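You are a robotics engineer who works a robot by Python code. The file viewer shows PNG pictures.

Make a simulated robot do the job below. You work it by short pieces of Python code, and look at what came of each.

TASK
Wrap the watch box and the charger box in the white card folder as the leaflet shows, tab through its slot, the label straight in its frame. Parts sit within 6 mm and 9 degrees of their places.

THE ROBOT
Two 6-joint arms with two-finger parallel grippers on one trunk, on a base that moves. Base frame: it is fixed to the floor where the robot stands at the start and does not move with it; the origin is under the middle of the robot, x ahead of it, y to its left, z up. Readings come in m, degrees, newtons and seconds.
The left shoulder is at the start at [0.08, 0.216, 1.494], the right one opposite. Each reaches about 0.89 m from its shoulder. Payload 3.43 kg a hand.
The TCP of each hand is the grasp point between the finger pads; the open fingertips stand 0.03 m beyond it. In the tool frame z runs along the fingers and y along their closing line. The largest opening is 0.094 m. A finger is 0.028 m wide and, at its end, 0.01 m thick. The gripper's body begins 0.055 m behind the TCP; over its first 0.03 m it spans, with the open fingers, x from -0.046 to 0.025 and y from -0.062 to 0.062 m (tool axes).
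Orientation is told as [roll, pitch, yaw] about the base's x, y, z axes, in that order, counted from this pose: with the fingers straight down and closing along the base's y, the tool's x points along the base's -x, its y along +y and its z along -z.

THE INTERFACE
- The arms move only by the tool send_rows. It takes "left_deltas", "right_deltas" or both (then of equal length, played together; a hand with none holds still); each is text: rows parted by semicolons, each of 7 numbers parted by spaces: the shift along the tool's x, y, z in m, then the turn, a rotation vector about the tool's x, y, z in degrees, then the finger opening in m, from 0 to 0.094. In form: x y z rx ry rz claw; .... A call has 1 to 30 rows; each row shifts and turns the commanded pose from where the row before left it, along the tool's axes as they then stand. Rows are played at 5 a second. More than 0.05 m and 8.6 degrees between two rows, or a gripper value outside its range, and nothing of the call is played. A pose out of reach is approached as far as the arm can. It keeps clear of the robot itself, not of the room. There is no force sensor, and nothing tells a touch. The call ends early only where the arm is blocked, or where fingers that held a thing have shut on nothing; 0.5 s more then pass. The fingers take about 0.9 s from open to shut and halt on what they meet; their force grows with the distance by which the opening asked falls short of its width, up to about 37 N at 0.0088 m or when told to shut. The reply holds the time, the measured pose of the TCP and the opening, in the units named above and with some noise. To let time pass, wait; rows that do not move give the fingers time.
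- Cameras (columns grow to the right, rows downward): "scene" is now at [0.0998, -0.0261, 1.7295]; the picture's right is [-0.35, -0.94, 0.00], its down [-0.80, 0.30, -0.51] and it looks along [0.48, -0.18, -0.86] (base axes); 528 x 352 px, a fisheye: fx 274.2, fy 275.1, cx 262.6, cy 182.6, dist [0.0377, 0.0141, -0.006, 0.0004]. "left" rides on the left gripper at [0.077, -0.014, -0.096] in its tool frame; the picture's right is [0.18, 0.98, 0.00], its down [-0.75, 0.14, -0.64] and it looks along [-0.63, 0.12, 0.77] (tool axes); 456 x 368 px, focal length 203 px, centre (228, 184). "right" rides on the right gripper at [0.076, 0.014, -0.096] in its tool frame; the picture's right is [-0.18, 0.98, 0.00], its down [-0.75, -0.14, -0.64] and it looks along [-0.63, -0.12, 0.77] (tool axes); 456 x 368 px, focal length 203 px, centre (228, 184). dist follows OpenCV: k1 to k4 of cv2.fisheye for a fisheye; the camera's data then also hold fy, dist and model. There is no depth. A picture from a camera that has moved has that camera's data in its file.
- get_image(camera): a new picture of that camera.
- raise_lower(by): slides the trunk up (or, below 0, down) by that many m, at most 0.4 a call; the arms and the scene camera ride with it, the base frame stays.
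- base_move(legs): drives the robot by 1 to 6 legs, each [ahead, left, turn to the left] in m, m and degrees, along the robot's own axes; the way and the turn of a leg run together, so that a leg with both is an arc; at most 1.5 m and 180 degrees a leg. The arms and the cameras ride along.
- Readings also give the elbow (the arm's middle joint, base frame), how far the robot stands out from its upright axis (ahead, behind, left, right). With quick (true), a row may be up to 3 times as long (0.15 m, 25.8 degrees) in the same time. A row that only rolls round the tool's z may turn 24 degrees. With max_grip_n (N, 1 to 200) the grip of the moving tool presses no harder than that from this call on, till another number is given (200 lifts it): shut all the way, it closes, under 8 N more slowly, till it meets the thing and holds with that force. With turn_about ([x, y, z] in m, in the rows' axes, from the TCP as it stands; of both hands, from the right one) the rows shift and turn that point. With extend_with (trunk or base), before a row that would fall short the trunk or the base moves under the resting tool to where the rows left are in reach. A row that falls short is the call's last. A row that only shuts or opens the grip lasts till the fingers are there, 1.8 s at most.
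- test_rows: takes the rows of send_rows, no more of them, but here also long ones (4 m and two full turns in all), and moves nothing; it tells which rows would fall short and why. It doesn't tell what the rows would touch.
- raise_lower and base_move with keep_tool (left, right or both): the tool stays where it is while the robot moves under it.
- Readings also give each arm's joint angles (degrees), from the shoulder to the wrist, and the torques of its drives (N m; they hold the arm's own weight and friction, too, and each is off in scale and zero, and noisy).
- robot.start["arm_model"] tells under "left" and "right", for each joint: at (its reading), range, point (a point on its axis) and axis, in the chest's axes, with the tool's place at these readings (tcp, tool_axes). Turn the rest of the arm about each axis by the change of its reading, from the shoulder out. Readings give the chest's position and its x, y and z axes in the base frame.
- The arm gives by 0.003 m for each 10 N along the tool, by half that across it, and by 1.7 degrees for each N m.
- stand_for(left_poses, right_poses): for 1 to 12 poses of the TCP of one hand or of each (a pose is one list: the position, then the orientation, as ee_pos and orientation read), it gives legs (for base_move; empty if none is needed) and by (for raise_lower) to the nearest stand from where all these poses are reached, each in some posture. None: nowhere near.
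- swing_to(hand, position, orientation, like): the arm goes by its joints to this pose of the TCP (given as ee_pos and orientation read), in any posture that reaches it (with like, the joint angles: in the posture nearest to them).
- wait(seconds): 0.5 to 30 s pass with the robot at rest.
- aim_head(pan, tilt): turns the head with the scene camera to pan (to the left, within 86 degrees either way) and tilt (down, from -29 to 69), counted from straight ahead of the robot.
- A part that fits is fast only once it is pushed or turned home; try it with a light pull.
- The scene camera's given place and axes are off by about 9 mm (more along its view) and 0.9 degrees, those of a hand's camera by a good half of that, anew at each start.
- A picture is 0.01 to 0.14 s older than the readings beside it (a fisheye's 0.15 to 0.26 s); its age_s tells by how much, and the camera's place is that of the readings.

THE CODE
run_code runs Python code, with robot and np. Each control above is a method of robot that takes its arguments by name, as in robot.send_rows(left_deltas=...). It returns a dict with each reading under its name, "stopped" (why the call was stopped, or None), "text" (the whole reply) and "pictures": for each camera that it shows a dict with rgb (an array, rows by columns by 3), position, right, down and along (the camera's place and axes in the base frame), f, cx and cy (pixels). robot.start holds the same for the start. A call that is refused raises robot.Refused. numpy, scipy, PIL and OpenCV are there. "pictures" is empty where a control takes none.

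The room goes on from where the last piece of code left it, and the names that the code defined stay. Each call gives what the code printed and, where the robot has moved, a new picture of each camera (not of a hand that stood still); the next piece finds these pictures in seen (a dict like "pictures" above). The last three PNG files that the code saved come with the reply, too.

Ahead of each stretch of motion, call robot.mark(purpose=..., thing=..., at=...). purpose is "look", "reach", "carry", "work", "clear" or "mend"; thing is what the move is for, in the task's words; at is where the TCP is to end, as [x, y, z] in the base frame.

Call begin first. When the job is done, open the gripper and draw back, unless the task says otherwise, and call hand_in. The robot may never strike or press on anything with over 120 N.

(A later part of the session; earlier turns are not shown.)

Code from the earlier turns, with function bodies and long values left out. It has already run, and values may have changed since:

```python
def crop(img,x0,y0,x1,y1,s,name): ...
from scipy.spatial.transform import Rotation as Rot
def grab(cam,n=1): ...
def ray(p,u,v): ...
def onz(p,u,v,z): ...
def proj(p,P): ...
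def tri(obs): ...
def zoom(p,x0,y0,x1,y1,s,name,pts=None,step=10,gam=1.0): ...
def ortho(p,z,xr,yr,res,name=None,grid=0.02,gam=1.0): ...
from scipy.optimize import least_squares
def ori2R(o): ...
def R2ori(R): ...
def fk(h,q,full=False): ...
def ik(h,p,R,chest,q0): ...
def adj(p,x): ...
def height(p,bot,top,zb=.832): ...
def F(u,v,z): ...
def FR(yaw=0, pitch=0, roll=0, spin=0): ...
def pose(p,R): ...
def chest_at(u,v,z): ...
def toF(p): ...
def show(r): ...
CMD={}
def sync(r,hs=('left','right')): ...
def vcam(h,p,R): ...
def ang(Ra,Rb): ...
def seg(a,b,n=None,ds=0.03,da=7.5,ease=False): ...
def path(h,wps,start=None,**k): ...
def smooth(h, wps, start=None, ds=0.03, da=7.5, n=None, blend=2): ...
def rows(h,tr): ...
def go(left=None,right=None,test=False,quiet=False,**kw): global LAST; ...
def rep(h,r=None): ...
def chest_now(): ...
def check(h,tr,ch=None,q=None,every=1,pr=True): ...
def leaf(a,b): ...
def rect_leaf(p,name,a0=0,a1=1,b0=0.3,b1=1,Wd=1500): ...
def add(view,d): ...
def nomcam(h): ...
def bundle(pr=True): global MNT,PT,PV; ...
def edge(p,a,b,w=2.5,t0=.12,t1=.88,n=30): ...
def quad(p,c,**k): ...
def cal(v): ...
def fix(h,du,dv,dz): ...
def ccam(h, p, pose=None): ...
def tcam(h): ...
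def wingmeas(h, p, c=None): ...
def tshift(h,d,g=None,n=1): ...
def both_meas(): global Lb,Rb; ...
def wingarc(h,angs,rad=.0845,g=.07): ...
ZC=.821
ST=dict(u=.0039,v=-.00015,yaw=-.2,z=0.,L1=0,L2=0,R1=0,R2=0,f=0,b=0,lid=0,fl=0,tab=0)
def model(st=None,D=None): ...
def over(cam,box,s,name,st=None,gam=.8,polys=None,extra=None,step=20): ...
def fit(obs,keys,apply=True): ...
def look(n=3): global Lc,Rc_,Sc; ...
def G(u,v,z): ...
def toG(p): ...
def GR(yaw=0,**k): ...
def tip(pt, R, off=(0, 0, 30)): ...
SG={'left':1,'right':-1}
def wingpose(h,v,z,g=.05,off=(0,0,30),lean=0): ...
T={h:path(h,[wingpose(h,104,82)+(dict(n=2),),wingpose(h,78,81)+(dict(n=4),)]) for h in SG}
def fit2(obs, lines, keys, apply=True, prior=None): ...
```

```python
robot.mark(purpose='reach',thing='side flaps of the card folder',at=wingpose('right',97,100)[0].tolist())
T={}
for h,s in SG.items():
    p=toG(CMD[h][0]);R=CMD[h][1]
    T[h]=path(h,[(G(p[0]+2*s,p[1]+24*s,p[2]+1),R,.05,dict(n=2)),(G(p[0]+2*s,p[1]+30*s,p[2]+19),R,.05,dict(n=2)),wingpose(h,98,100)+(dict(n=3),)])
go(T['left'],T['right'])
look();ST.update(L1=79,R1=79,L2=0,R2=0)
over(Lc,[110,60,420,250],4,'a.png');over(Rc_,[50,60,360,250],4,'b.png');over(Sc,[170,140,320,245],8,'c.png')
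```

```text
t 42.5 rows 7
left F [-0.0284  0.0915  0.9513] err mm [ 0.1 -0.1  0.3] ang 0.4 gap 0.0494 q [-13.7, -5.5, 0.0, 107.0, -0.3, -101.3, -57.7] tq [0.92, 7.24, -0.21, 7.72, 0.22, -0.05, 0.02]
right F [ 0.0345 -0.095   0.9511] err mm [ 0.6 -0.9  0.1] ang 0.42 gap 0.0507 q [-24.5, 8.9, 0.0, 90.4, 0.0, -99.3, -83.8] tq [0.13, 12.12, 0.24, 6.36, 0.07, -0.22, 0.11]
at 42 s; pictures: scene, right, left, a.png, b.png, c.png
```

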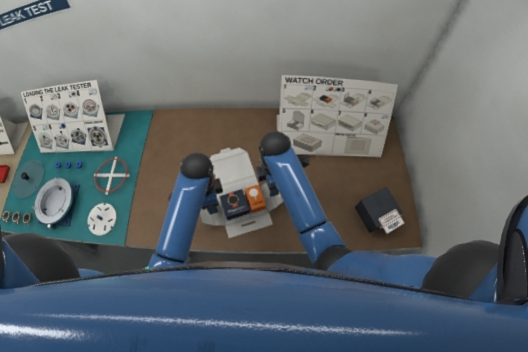

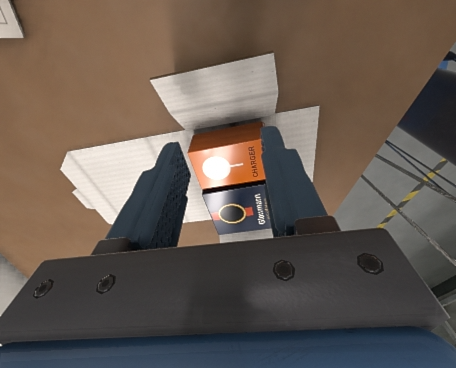

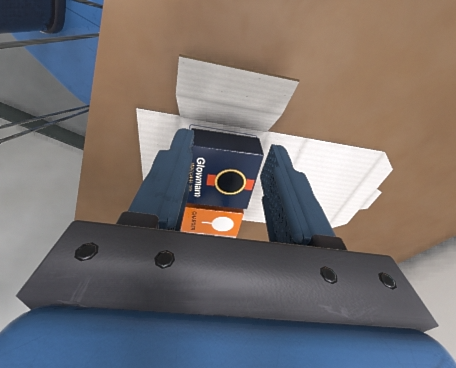

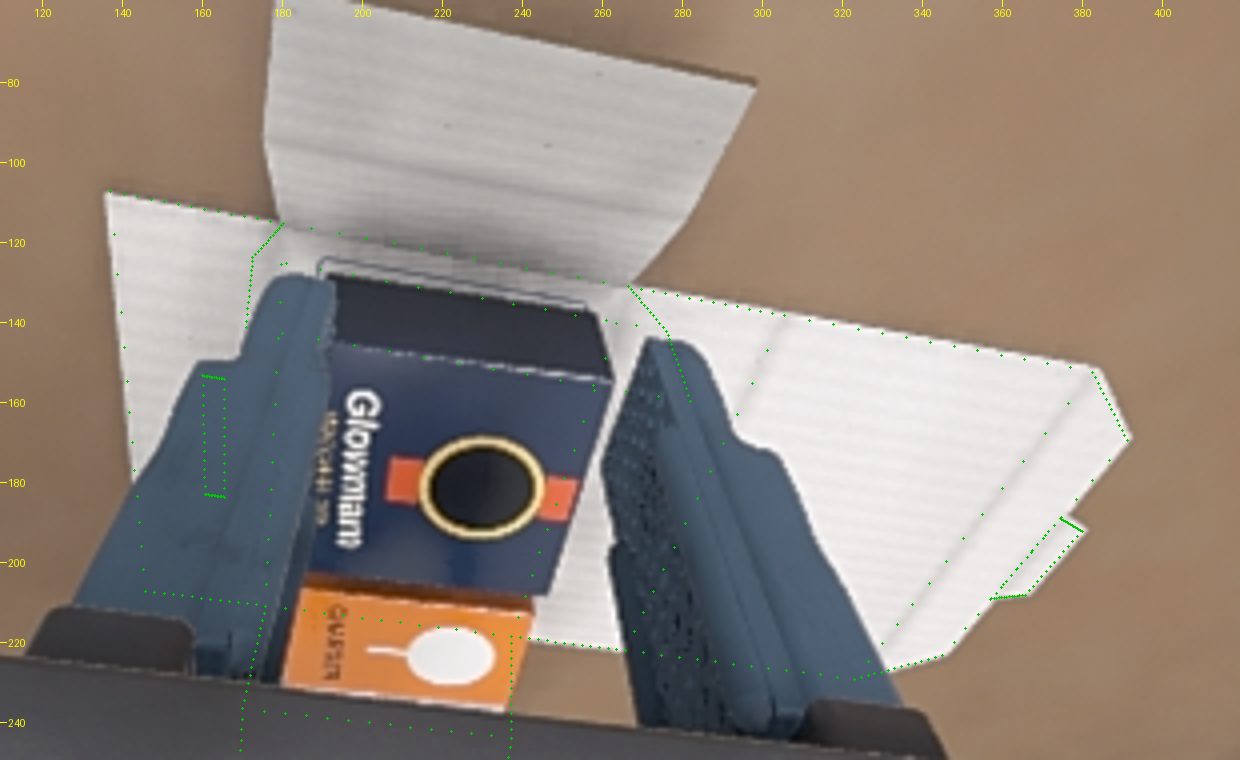

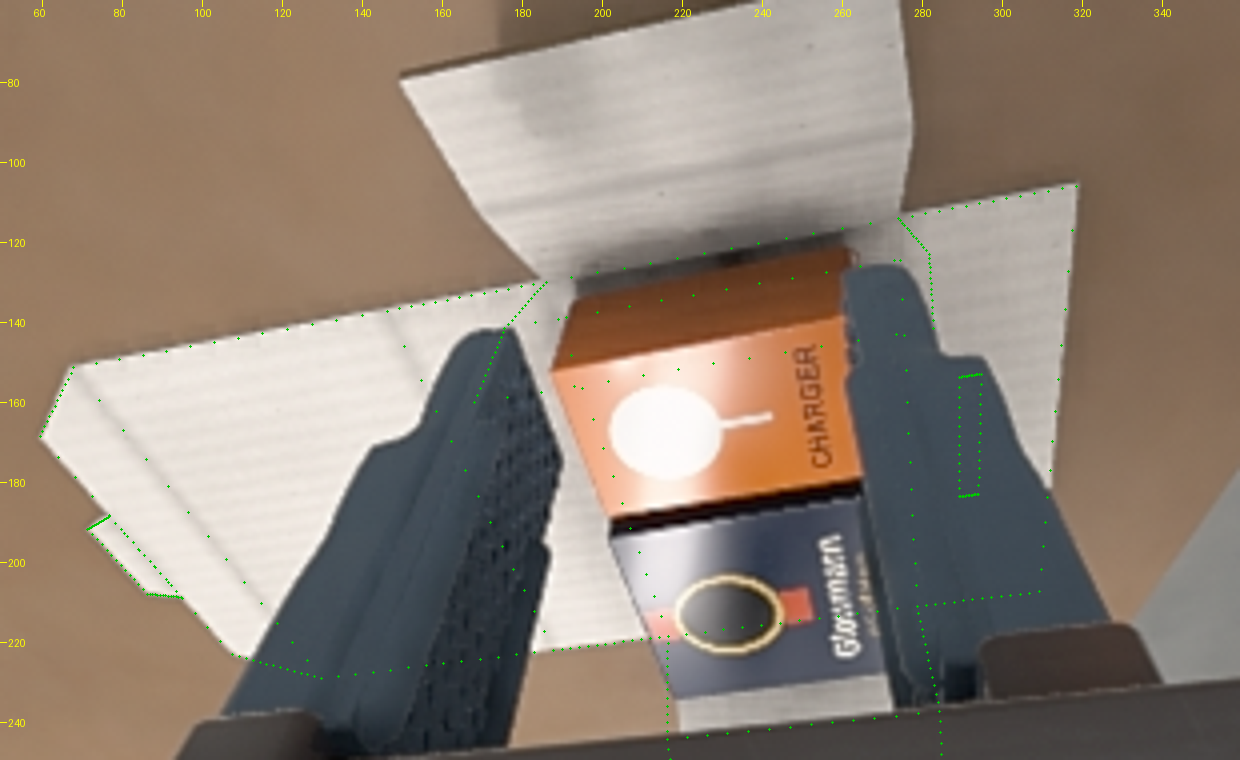

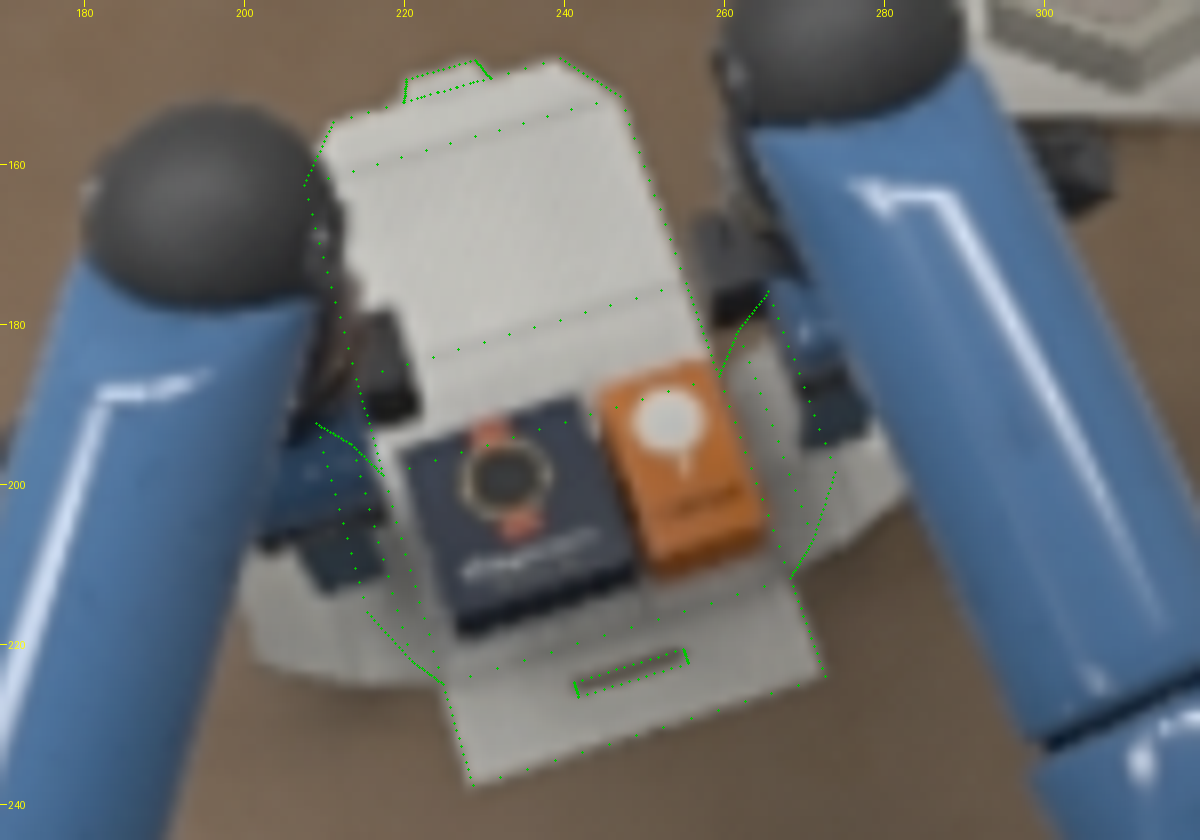

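```python
ST.update(L1=45,R1=45)
fit([(Lc,{'fwL':(135.3,107.3),'bFL':(179.5,115),'bBL':(267,131),'flapcL':(384,151),'wLc_f':(281,114.5),'wLc_n':(175,95),'wLe_f':(298.7,81.3),'wLe_n':(178,57.5)}),(Rc_,{'fwR':(319,105),'bBR':(185,129.7),'bFR':(274.3,113.2),'flapcR':(67.7,150.5),'wRc_n':(277.6,92),'wRc_f':(169,113),'wRe_f':(149,79.3)})],['u','v','yaw','L1','R1','L2','R2'])
over(Lc,[150,40,330,160],6,'a.png');over(Rc_,[130,40,310,160],6,'b.png')
```

```text
{'u': 0.0026, 'v': -0.0015, 'yaw': 18.9531, 'L1': 44.5296, 'R1': 43.9449, 'L2': 0.2155, 'R2': 0.5446} res [ 1.3  0.8  0.3  0.7 -0.8  0.  -1.2  0.6 -0.   0.3  0.1 -0.2 -1.2  0.7  0.9 -0.6 -0.7  0.4  0.7  0.6 -0.5  0.5  0.6  1.8  0.1 -0.4  0.3  0.4  0.4 -0. ]
at 42 s; pictures: a.png, b.png
```

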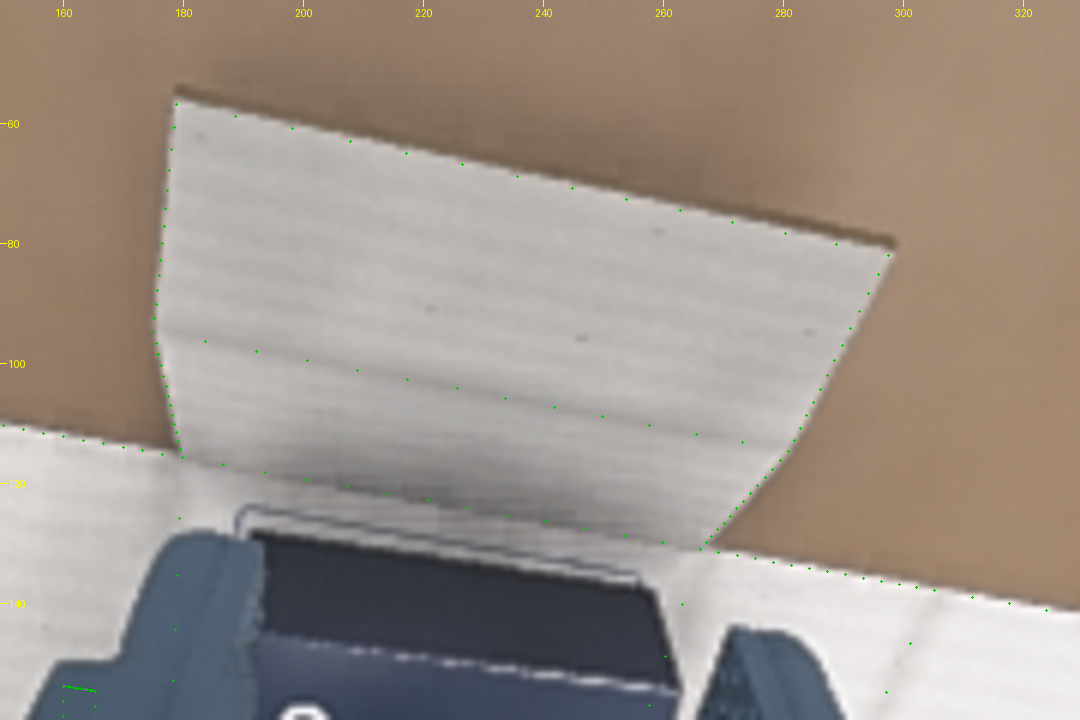

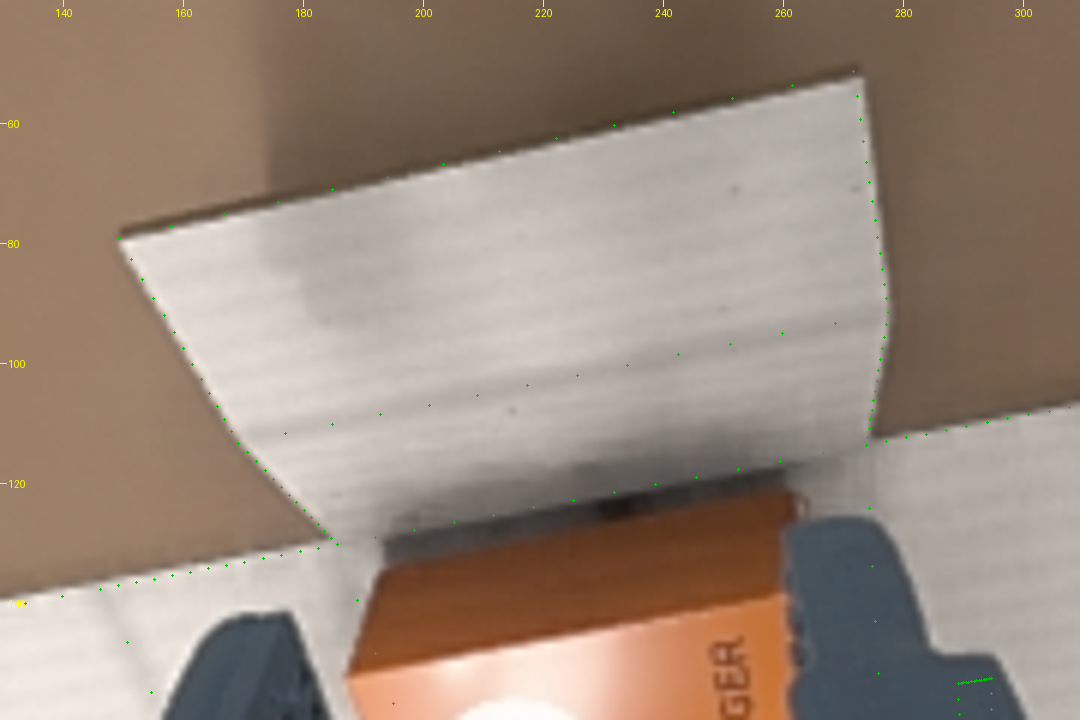

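```python
def wpose(h,v,z,lean,off=(0,0,30),u=20,g=.012):
    s=SG[h];R=GR(spin=-90*s,roll=-lean*s);return (tip(G(u,s*v,z),R,off),R,g)
def polar(r,a): return 77.7+r*np.cos(np.radians(a)),-.75+r*np.sin(np.radians(a))
print(toG(wpose('left',150,70,40)[0]),toG(wpose('right',150,70,40)[0]))
robot.mark(purpose='reach',thing='side flaps of the card folder',at=wpose('right',*polar(94,44),40)[0].tolist())
T={h:smooth(h,[wpose(h,150,88,30),wpose(h,*polar(100,44.3),40)],ds=.02,n=8) for h in SG}
for h in SG: check(h,T[h])
go(T['left'],T['right'])
look()
over(Lc,[110,60,420,250],4,'a.png',polys=[0,1,2,5,7]);over(Rc_,[50,60,360,250],4,'b.png',polys=[0,3,4,5,7])
```

```text
[ 19.9991 169.2836  92.9813] [  20.0009 -169.2836   92.9813]
left n 8 maxerr 0.0 at 7 min [ -11.  -11.    0.   95.    3. -100.  -97.] max [ 25.  -7.   0. 109.  40. -91. -60.] step 6.0
right n 8 maxerr 0.0 at 3 min [ -22.    9.    0.   61.    3.  -99. -113.] max [  2.  19.   0.  90.  37. -95. -86.] step 7.0
t 44.5 rows 8
left F [-0.0337  0.1655  0.9147] err mm [-0.5  1.   1.6] ang 0.47 gap 0.0123 q [25.0, -9.6, 0.0, 95.6, 39.8, -90.4, -97.7] tq [0.18, 5.25, -0.12, 7.98, 0.83, -0.01, 0.11]
right F [ 0.0748 -0.1546  0.9135] err mm [-1.5 -0.2  0.4] ang 0.29 gap 0.0125 q [1.8, 18.8, 0.0, 61.1, 37.1, -94.9, -112.2] tq [-0.05, 14.59, 0.18, 5.68, 0.75, -0.42, 0.1]
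at 44 s; pictures: scene, right, left, a.png, b.png
```

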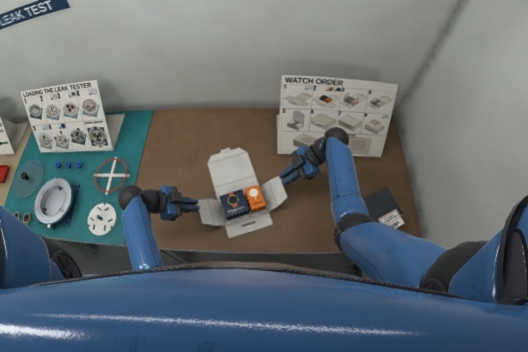

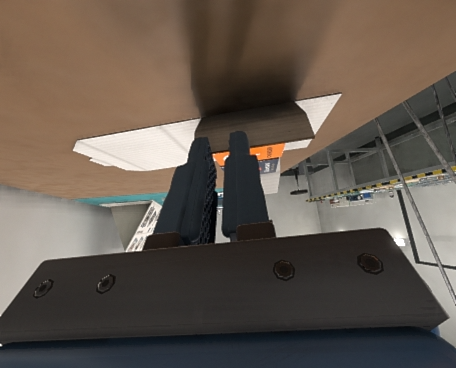

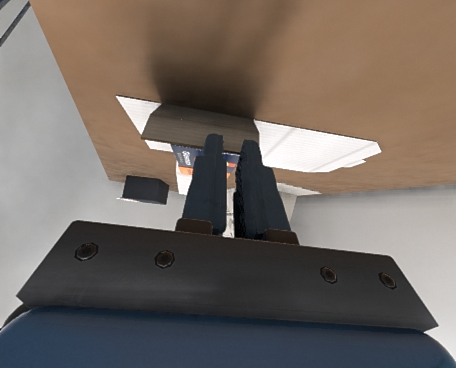

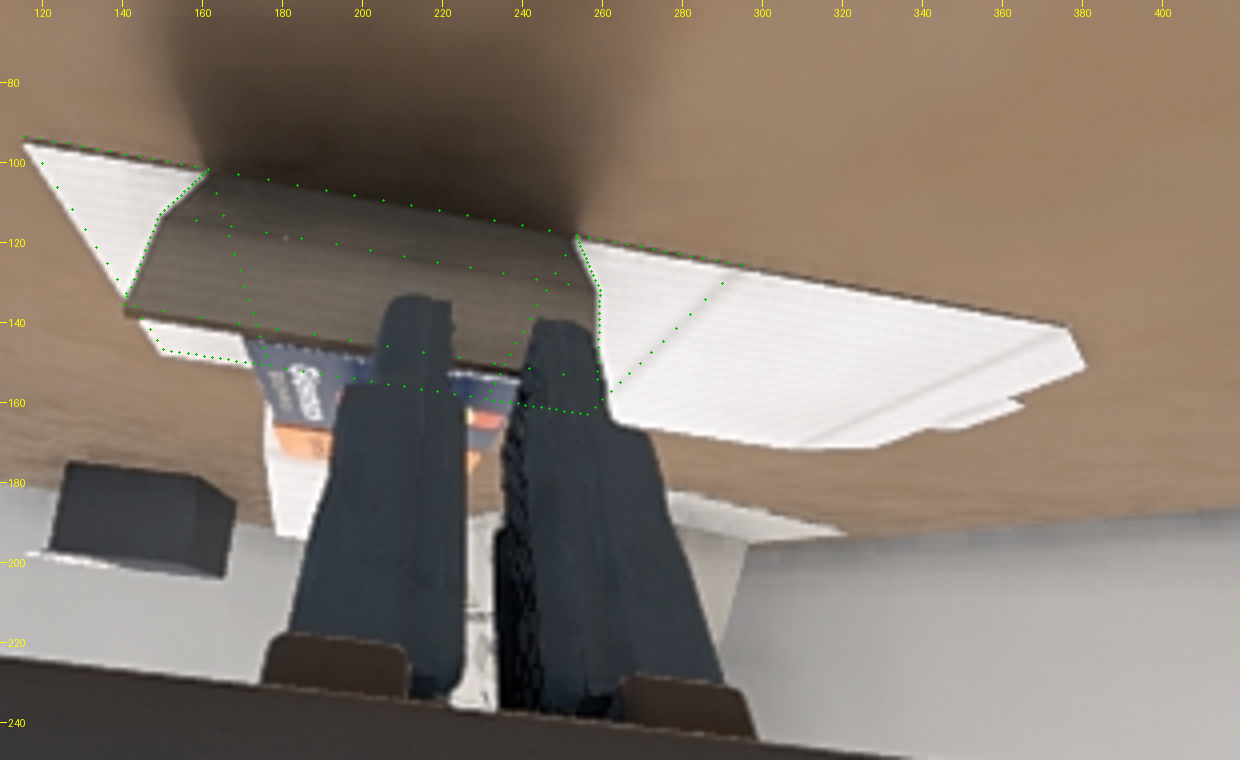

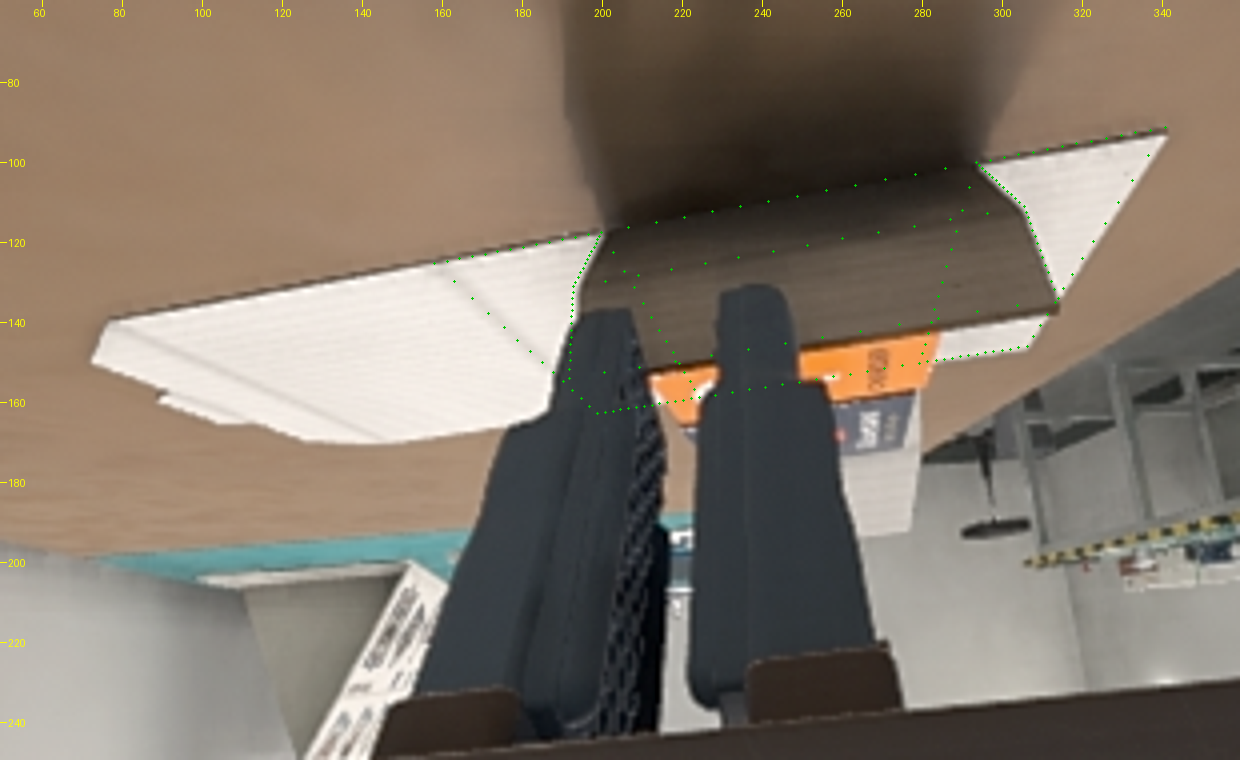

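```python
robot.mark(purpose='work',thing='side flaps of the card folder',at=wpose('right',30,44,30)[0].tolist())
W1=[(95.5,44.5,40),(93.3,45.5,40),(92.4,50,38),(91.8,56,35),(91.3,62,32),(91,68,29)]
T={h:[wpose(h,*polar(r_,a),l) for r_,a,l in W1] for h in SG}
go(T['left'],T['right'])
look();ST.update(L1=65,R1=65,L2=6,R2=6)
over(Lc,[110,60,420,250],4,'a.png',polys=[0,1,2,5,7],gam=.6);over(Rc_,[50,60,360,250],4,'b.png',polys=[0,3,4,5,7],gam=.6);over(Sc,[170,140,320,245],8,'c.png')
```

```text
t 46.1 rows 6
left F [-0.0207  0.1242  0.9322] err mm [-1.2 -0.3  1.3] ang 0.32 gap 0.0123 q [10.2, -10.0, 0.0, 103.2, 28.6, -88.3, -80.9] tq [0.06, 3.75, -0.21, 6.76, 0.77, 0.14, -0.01]
right F [ 0.0627 -0.1149  0.9346] err mm [ 0.1 -0.5  3.7] ang 0.41 gap 0.0125 q [-7.1, 13.7, 0.0, 76.2, 28.6, -95.6, -100.0] tq [-1.91, 11.25, 0.29, 4.69, 0.52, 0.17, 0.08]
at 46 s; pictures: scene, right, left, a.png, b.png, c.png
```

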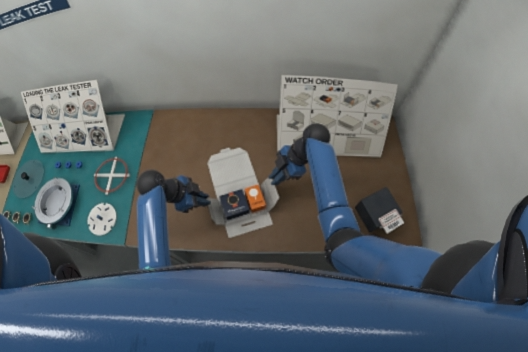

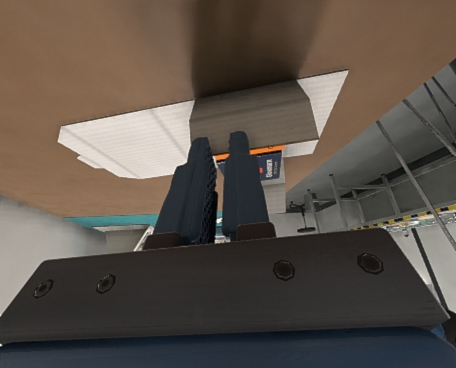

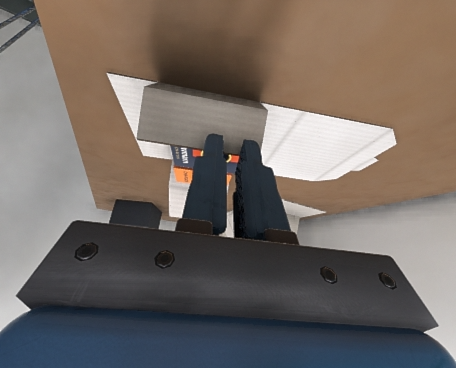

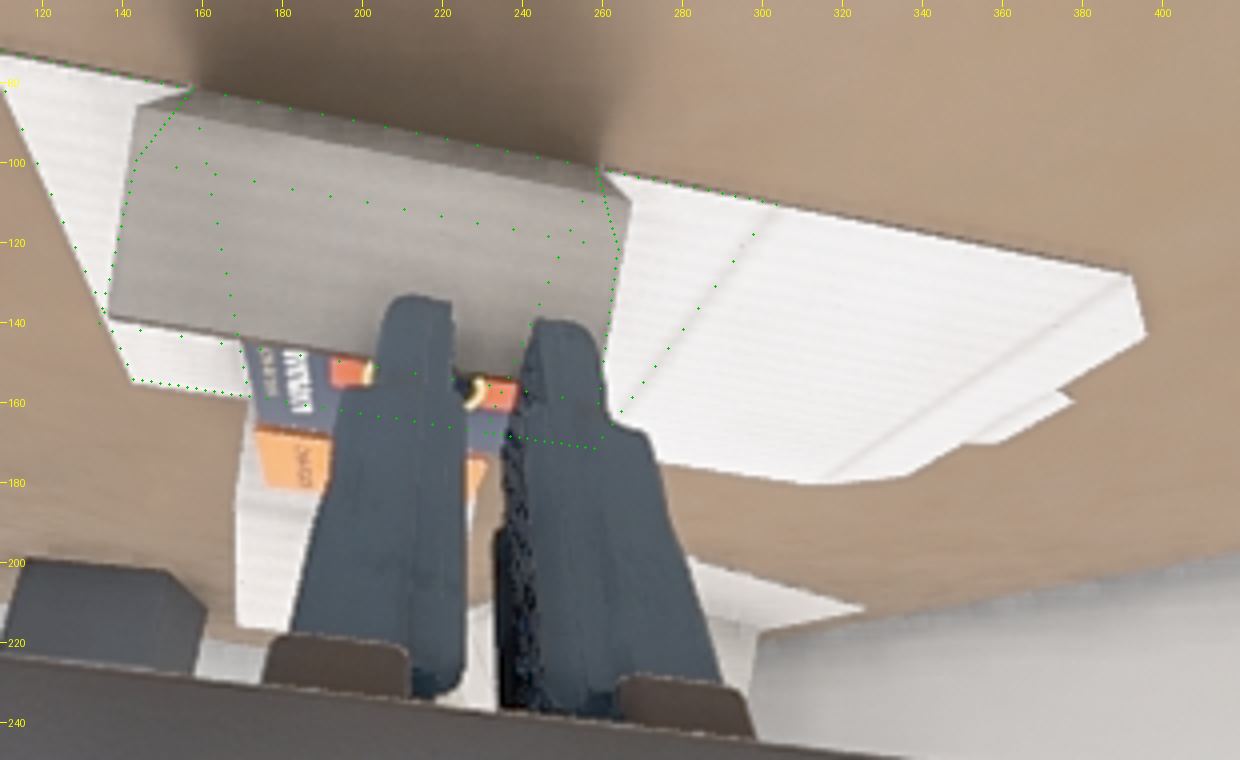

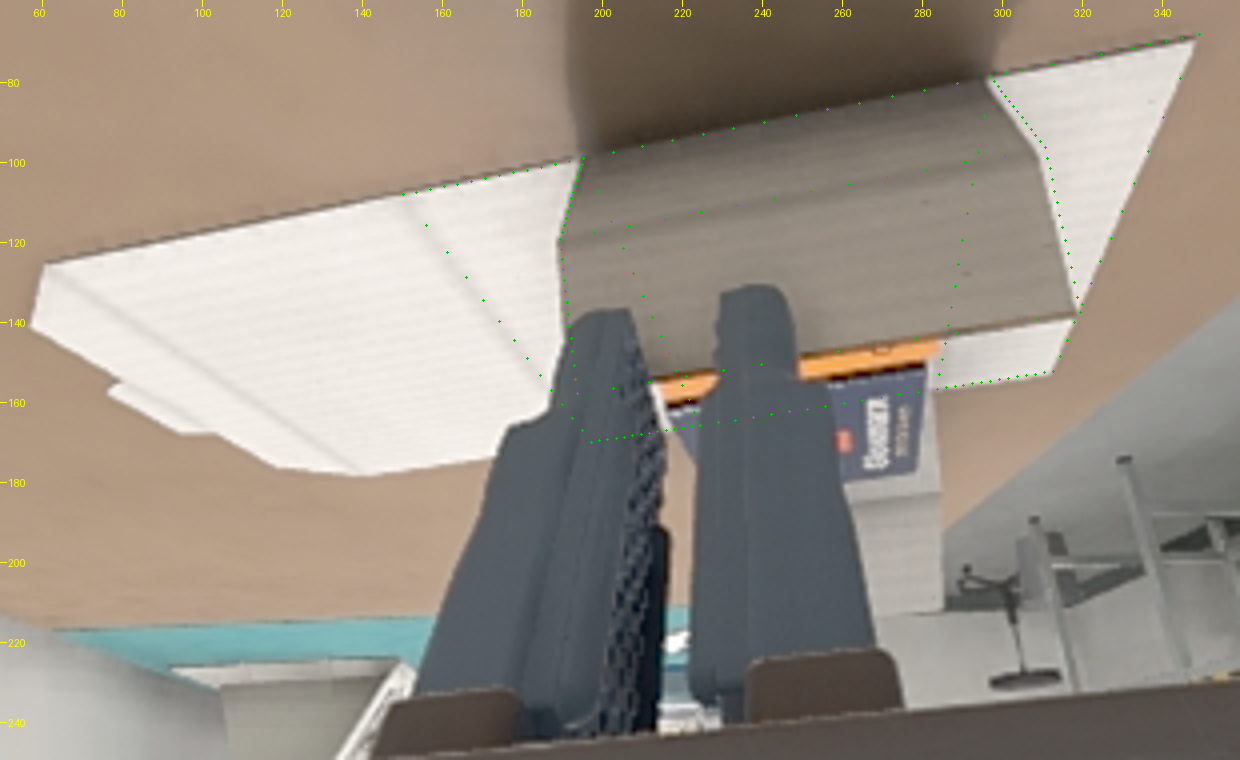

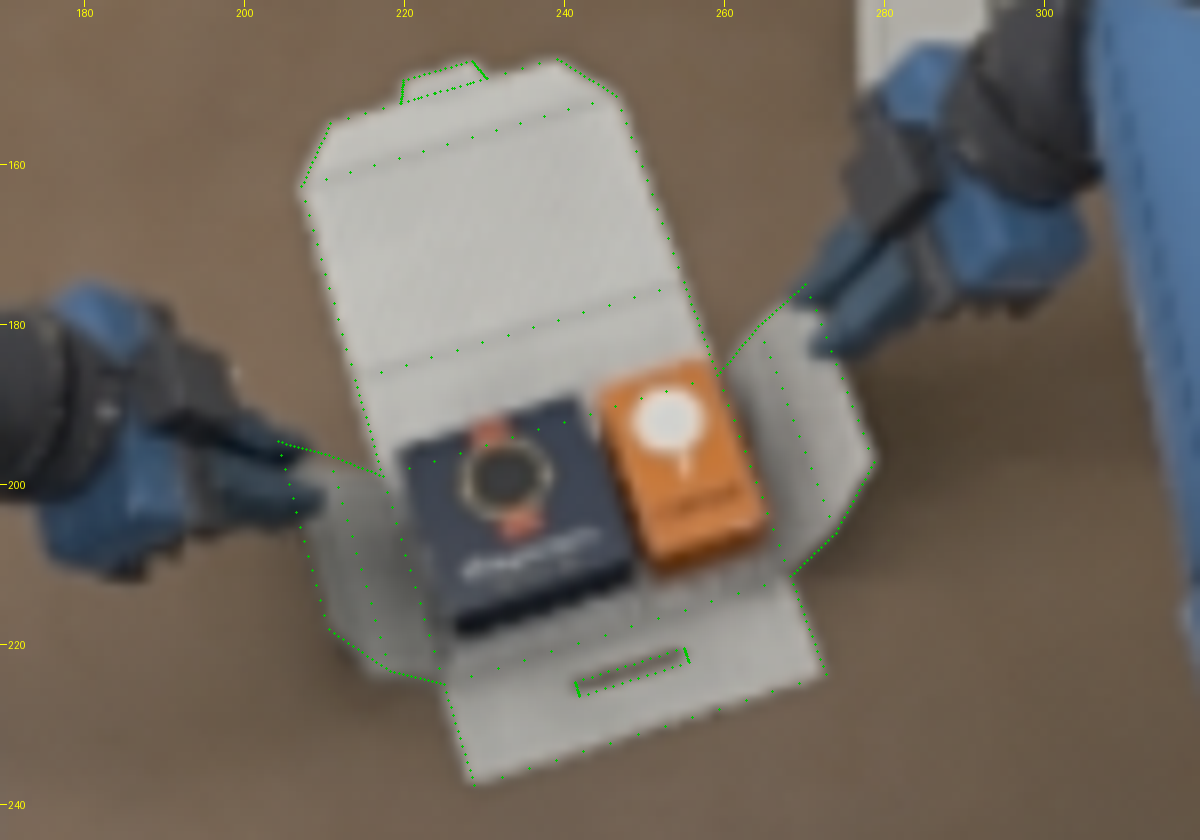

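```python
fit([(Lc,{'bFL':(158.7,81.5),'bBL':(259.3,101.7),'flapcL':(392,128.3),'fwR':(142,155),'wLc_f':(267.2,110),'wLc_n':(143.4,85.7),'wLe_n':(136.2,139)})],['u','v','z','L1','L2'],False)
fit([(Rc_,{'fwR':(348,69.5),'bBR':(194.6,99),'bFR':(295.5,79.3),'flapcR':(60.5,125.5),'fwL':(312.5,152.5),'wRc_n':(309,97.5),'wRc_f':(188.7,120),'wRe_n':(318,138.3)})],['u','v','z','R1','R2'],False)
```

```text
{'u': 0.0028, 'v': -0.0012, 'z': 0.0003, 'L1': 51.6023, 'L2': 32.3307} res [-0.9  0.4 -0.4  0.1 -0.  -0.3  1.  -0.6  0.7  0.  -0.4  0.3  0.3 -0.1]
{'u': 0.0039, 'v': -0.0013, 'z': 0.0003, 'R1': 65.6415, 'R2': 4.8672} res [-0.  -0.9 -0.4  0.5  0.5 -0.3  0.7  0.7 -0.3  0.1  0.3 -0.  -0.5  0.2 -0.2 -0. ]
at 46 s; pictures: none, as the robot has not moved
```

```python
def wpt(t1,t2,d=50.,o=0.):
    a,b=np.radians(t1),np.radians(t1+t2)
    return 77.7+43.5*np.cos(a)+d*np.cos(b)+o*np.sin(b),-.75+43.5*np.sin(a)+d*np.sin(b)-o*np.cos(b)
def wfold(h):
    o=[wpose(h,*polar(r_,a),l) for r_,a,l in[(90.6,74,27),(89.8,80,25),(88,86,24)]]
    for t1,t2,l in[(70,48,24),(76,58,25),(82,68,27)]: o.append(wpose(h,*wpt(t1,t2,50,.5),l))
    for t1,t2,l in[(86,78,29),(89,87,32),(90,93,34)]: o.append(wpose(h,*wpt(t1,t2,37,.9),l,off=(13,0,30)))
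    return o
T={h:wfold(h) for h in SG}
for h in SG: check(h,T[h])
print([toG(x[0]).round(0).tolist() for x in T['left']])
go(T['left'],T['right'],test=True)
go(T['left'],T['right'])
look();ST.update(L1=90,R1=90,L2=93,R2=93)
over(Lc,[60,0,420,220],3,'a.png',polys=[0,1,2,5,7],gam=.8);over(Rc_,[40,0,400,220],3,'b.png',polys=[0,3,4,5,7],gam=.8);over(Sc,[170,140,320,245],8,'c.png')
```

```text
left n 9 maxerr 0.0 at 7 min [ -4.  -9.   0.  91.  23. -88. -78.] max [  7.  -6.   0. 104.  33. -74. -69.] step 3.0
right n 9 maxerr 0.0 at 7 min [-18.  12.   0.  67.  24. -95. -98.] max [ -9.  14.   0.  79.  34. -84. -92.] step 3.0
[[20.0, 116.0, 113.0], [20.0, 106.0, 115.0], [20.0, 96.0, 114.0], [20.0, 82.0, 112.0], [20.0, 67.0, 105.0], [20.0, 54.0, 94.0], [20.0, 49.0, 86.0], [20.0, 46.0, 79.0], [20.0, 47.0, 74.0]]
every row is in reach
t 48.4 rows 9
left F [0.0063 0.0502 0.8962] err mm [-0.1  1.   1.3] ang 0.51 gap 0.0125 q [-1.6, -6.4, 0.0, 91.6, 32.9, -74.2, -75.4] tq [1.07, 4.29, -0.23, 6.61, 0.19, -0.03, 0.03]
right F [ 0.0369 -0.0394  0.8968] err mm [ 0.2 -0.3  1.9] ang 0.4 gap 0.0124 q [-15.7, 13.8, 0.0, 67.5, 34.3, -84.3, -97.4] tq [0.48, 11.79, 0.36, 4.16, 0.01, -0.07, 0.11]
at 48 s; pictures: scene, right, left, a.png, b.png, c.png
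```

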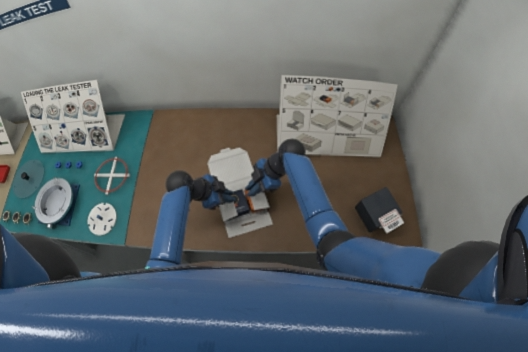

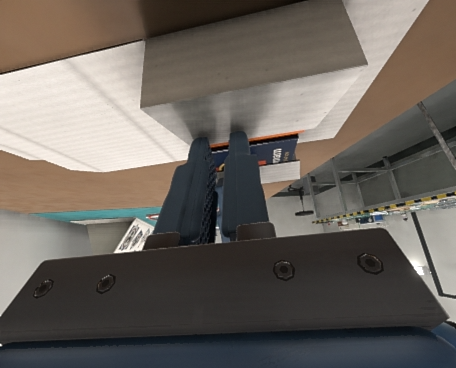

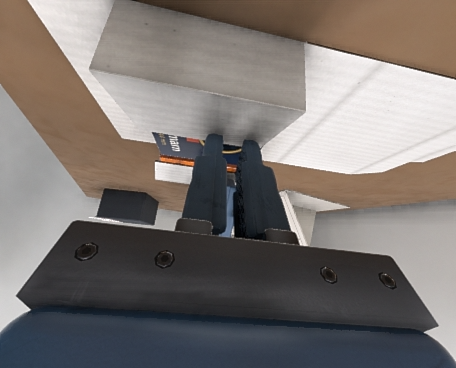

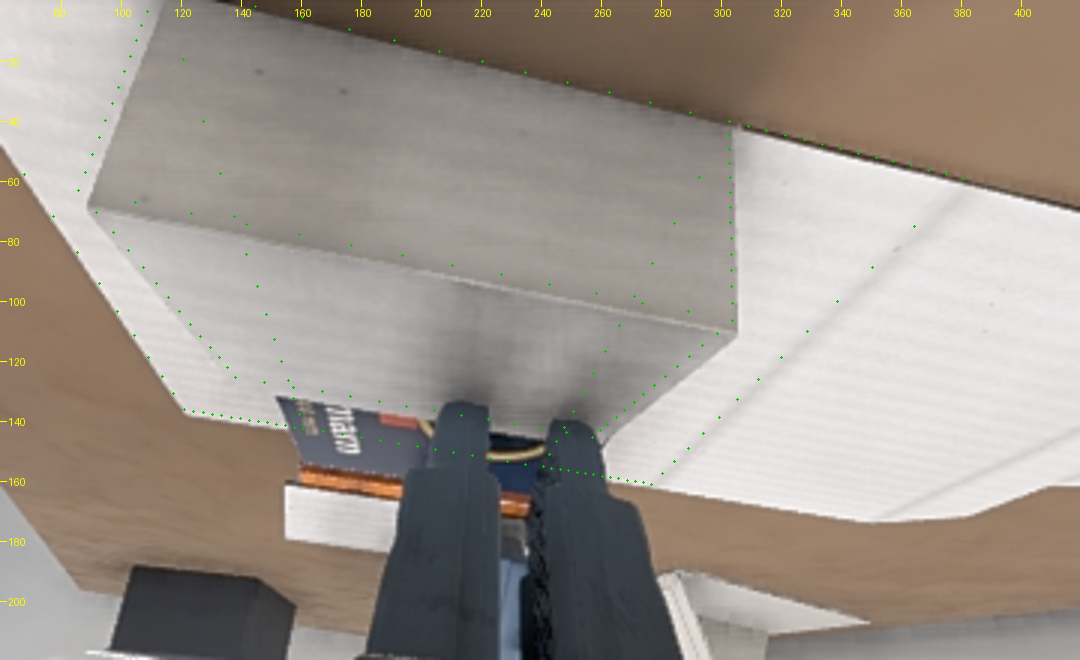

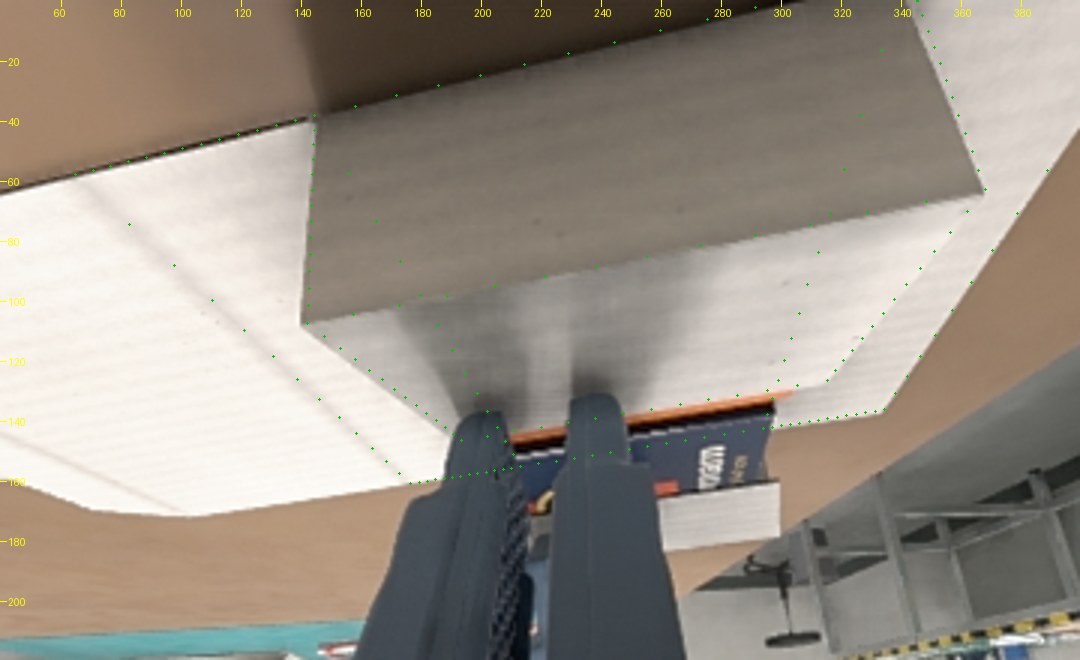

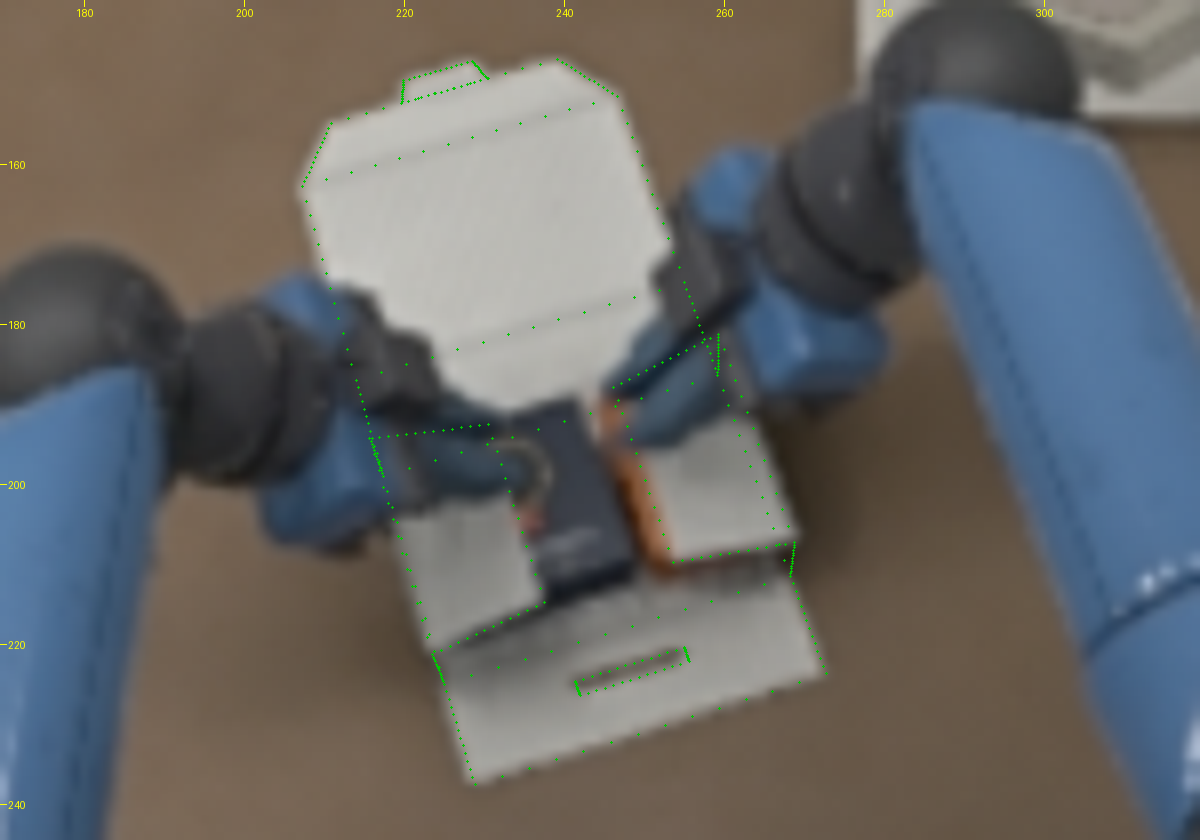

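```python
LAST=robot.wait(seconds=4);rep('left');rep('right')
def fpose(u,v,z,pitch,off=(-13.3,0,30),g=.07,roll=0):
    R=GR(pitch=pitch,roll=roll);return (tip(G(u,v,z),R,off),R,g)
vA,zA=wpt(90,93,37,.9)
tl=path('left',[wpose('left',vA,zA-2.5,47,off=(13,0,30))+(dict(n=4),)])
wp=[wpose('right',*wpt(84,68,48,.9),28),wpose('right',58,100,18)]
tr=path('right',[wp[0]+(dict(n=2),),wp[1]+(dict(n=2),)])
mid=(tip(G(-70,-15,80),GR(spin=30)),GR(spin=30),.07)
tr+=smooth('right',[mid,fpose(-101,25,5,0)],start=tr[-1],da=8)
check('left',tl);check('right',tr);go(tl,tr,test=True)
robot.mark(purpose='reach',thing='front wall of the card folder',at=fpose(-96,25,-1.4,0)[0].tolist())
go(tl,tr)
look();ST.update(R1=44,R2=44)
over(Lc,[60,0,420,220],3,'a.png',gam=.8);over(Rc_,[40,60,420,250],3,'b.png',polys=[0,5,6],gam=.8);over(Sc,[170,140,320,245],8,'c.png')
```

```text
left F [0.0062 0.0504 0.8962] err mm [-0.1  1.2  1.3] ang 0.42 gap 0.0125 q [-1.6, -6.4, 0.0, 91.6, 32.9, -74.3, -75.4] tq [0.83, 4.97, -0.05, 6.4, 0.15, 0.09, 0.06]
right F [ 0.0369 -0.0394  0.8967] err mm [ 0.2 -0.3  1.8] ang 0.37 gap 0.0124 q [-15.7, 13.8, 0.0, 67.6, 34.2, -84.4, -97.3] tq [0.27, 11.35, 0.18, 4.71, 0.13, 0.08, 0.06]
left n 4 maxerr 0.0 at 2 min [  0.  -7.   0.  85.  37. -74. -90.] max [  6.  -6.   0.  90.  48. -73. -79.] step 4.0
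right n 17 maxerr 0.0 at 2 min [-48.  -2.   0.  71.   0. -96. -95.] max [-16.  13.   0.  96.  31. -84.  29.] step 10.0
every row is in reach
t 56.3 rows 17
left F [0.005  0.0562 0.895 ] err mm [0.9 0.3 4.8] ang 0.98 gap 0.0125 q [6.2, -6.9, 0.0, 86.0, 48.6, -72.6, -89.8] tq [0.54, 2.31, -0.3, 4.23, -0.81, 0.03, 0.04]
right F [-0.1144 -0.0147  0.8572] err mm [-0.8  0.2  1.2] ang 0.5 gap 0.0695 q [-47.9, -1.6, 0.0, 85.7, -0.1, -84.3, 29.5] tq [0.52, 8.17, 0.1, 6.37, 0.22, -0.08, 0.04]
at 56 s; pictures: scene, right, left, a.png, b.png, c.png
```

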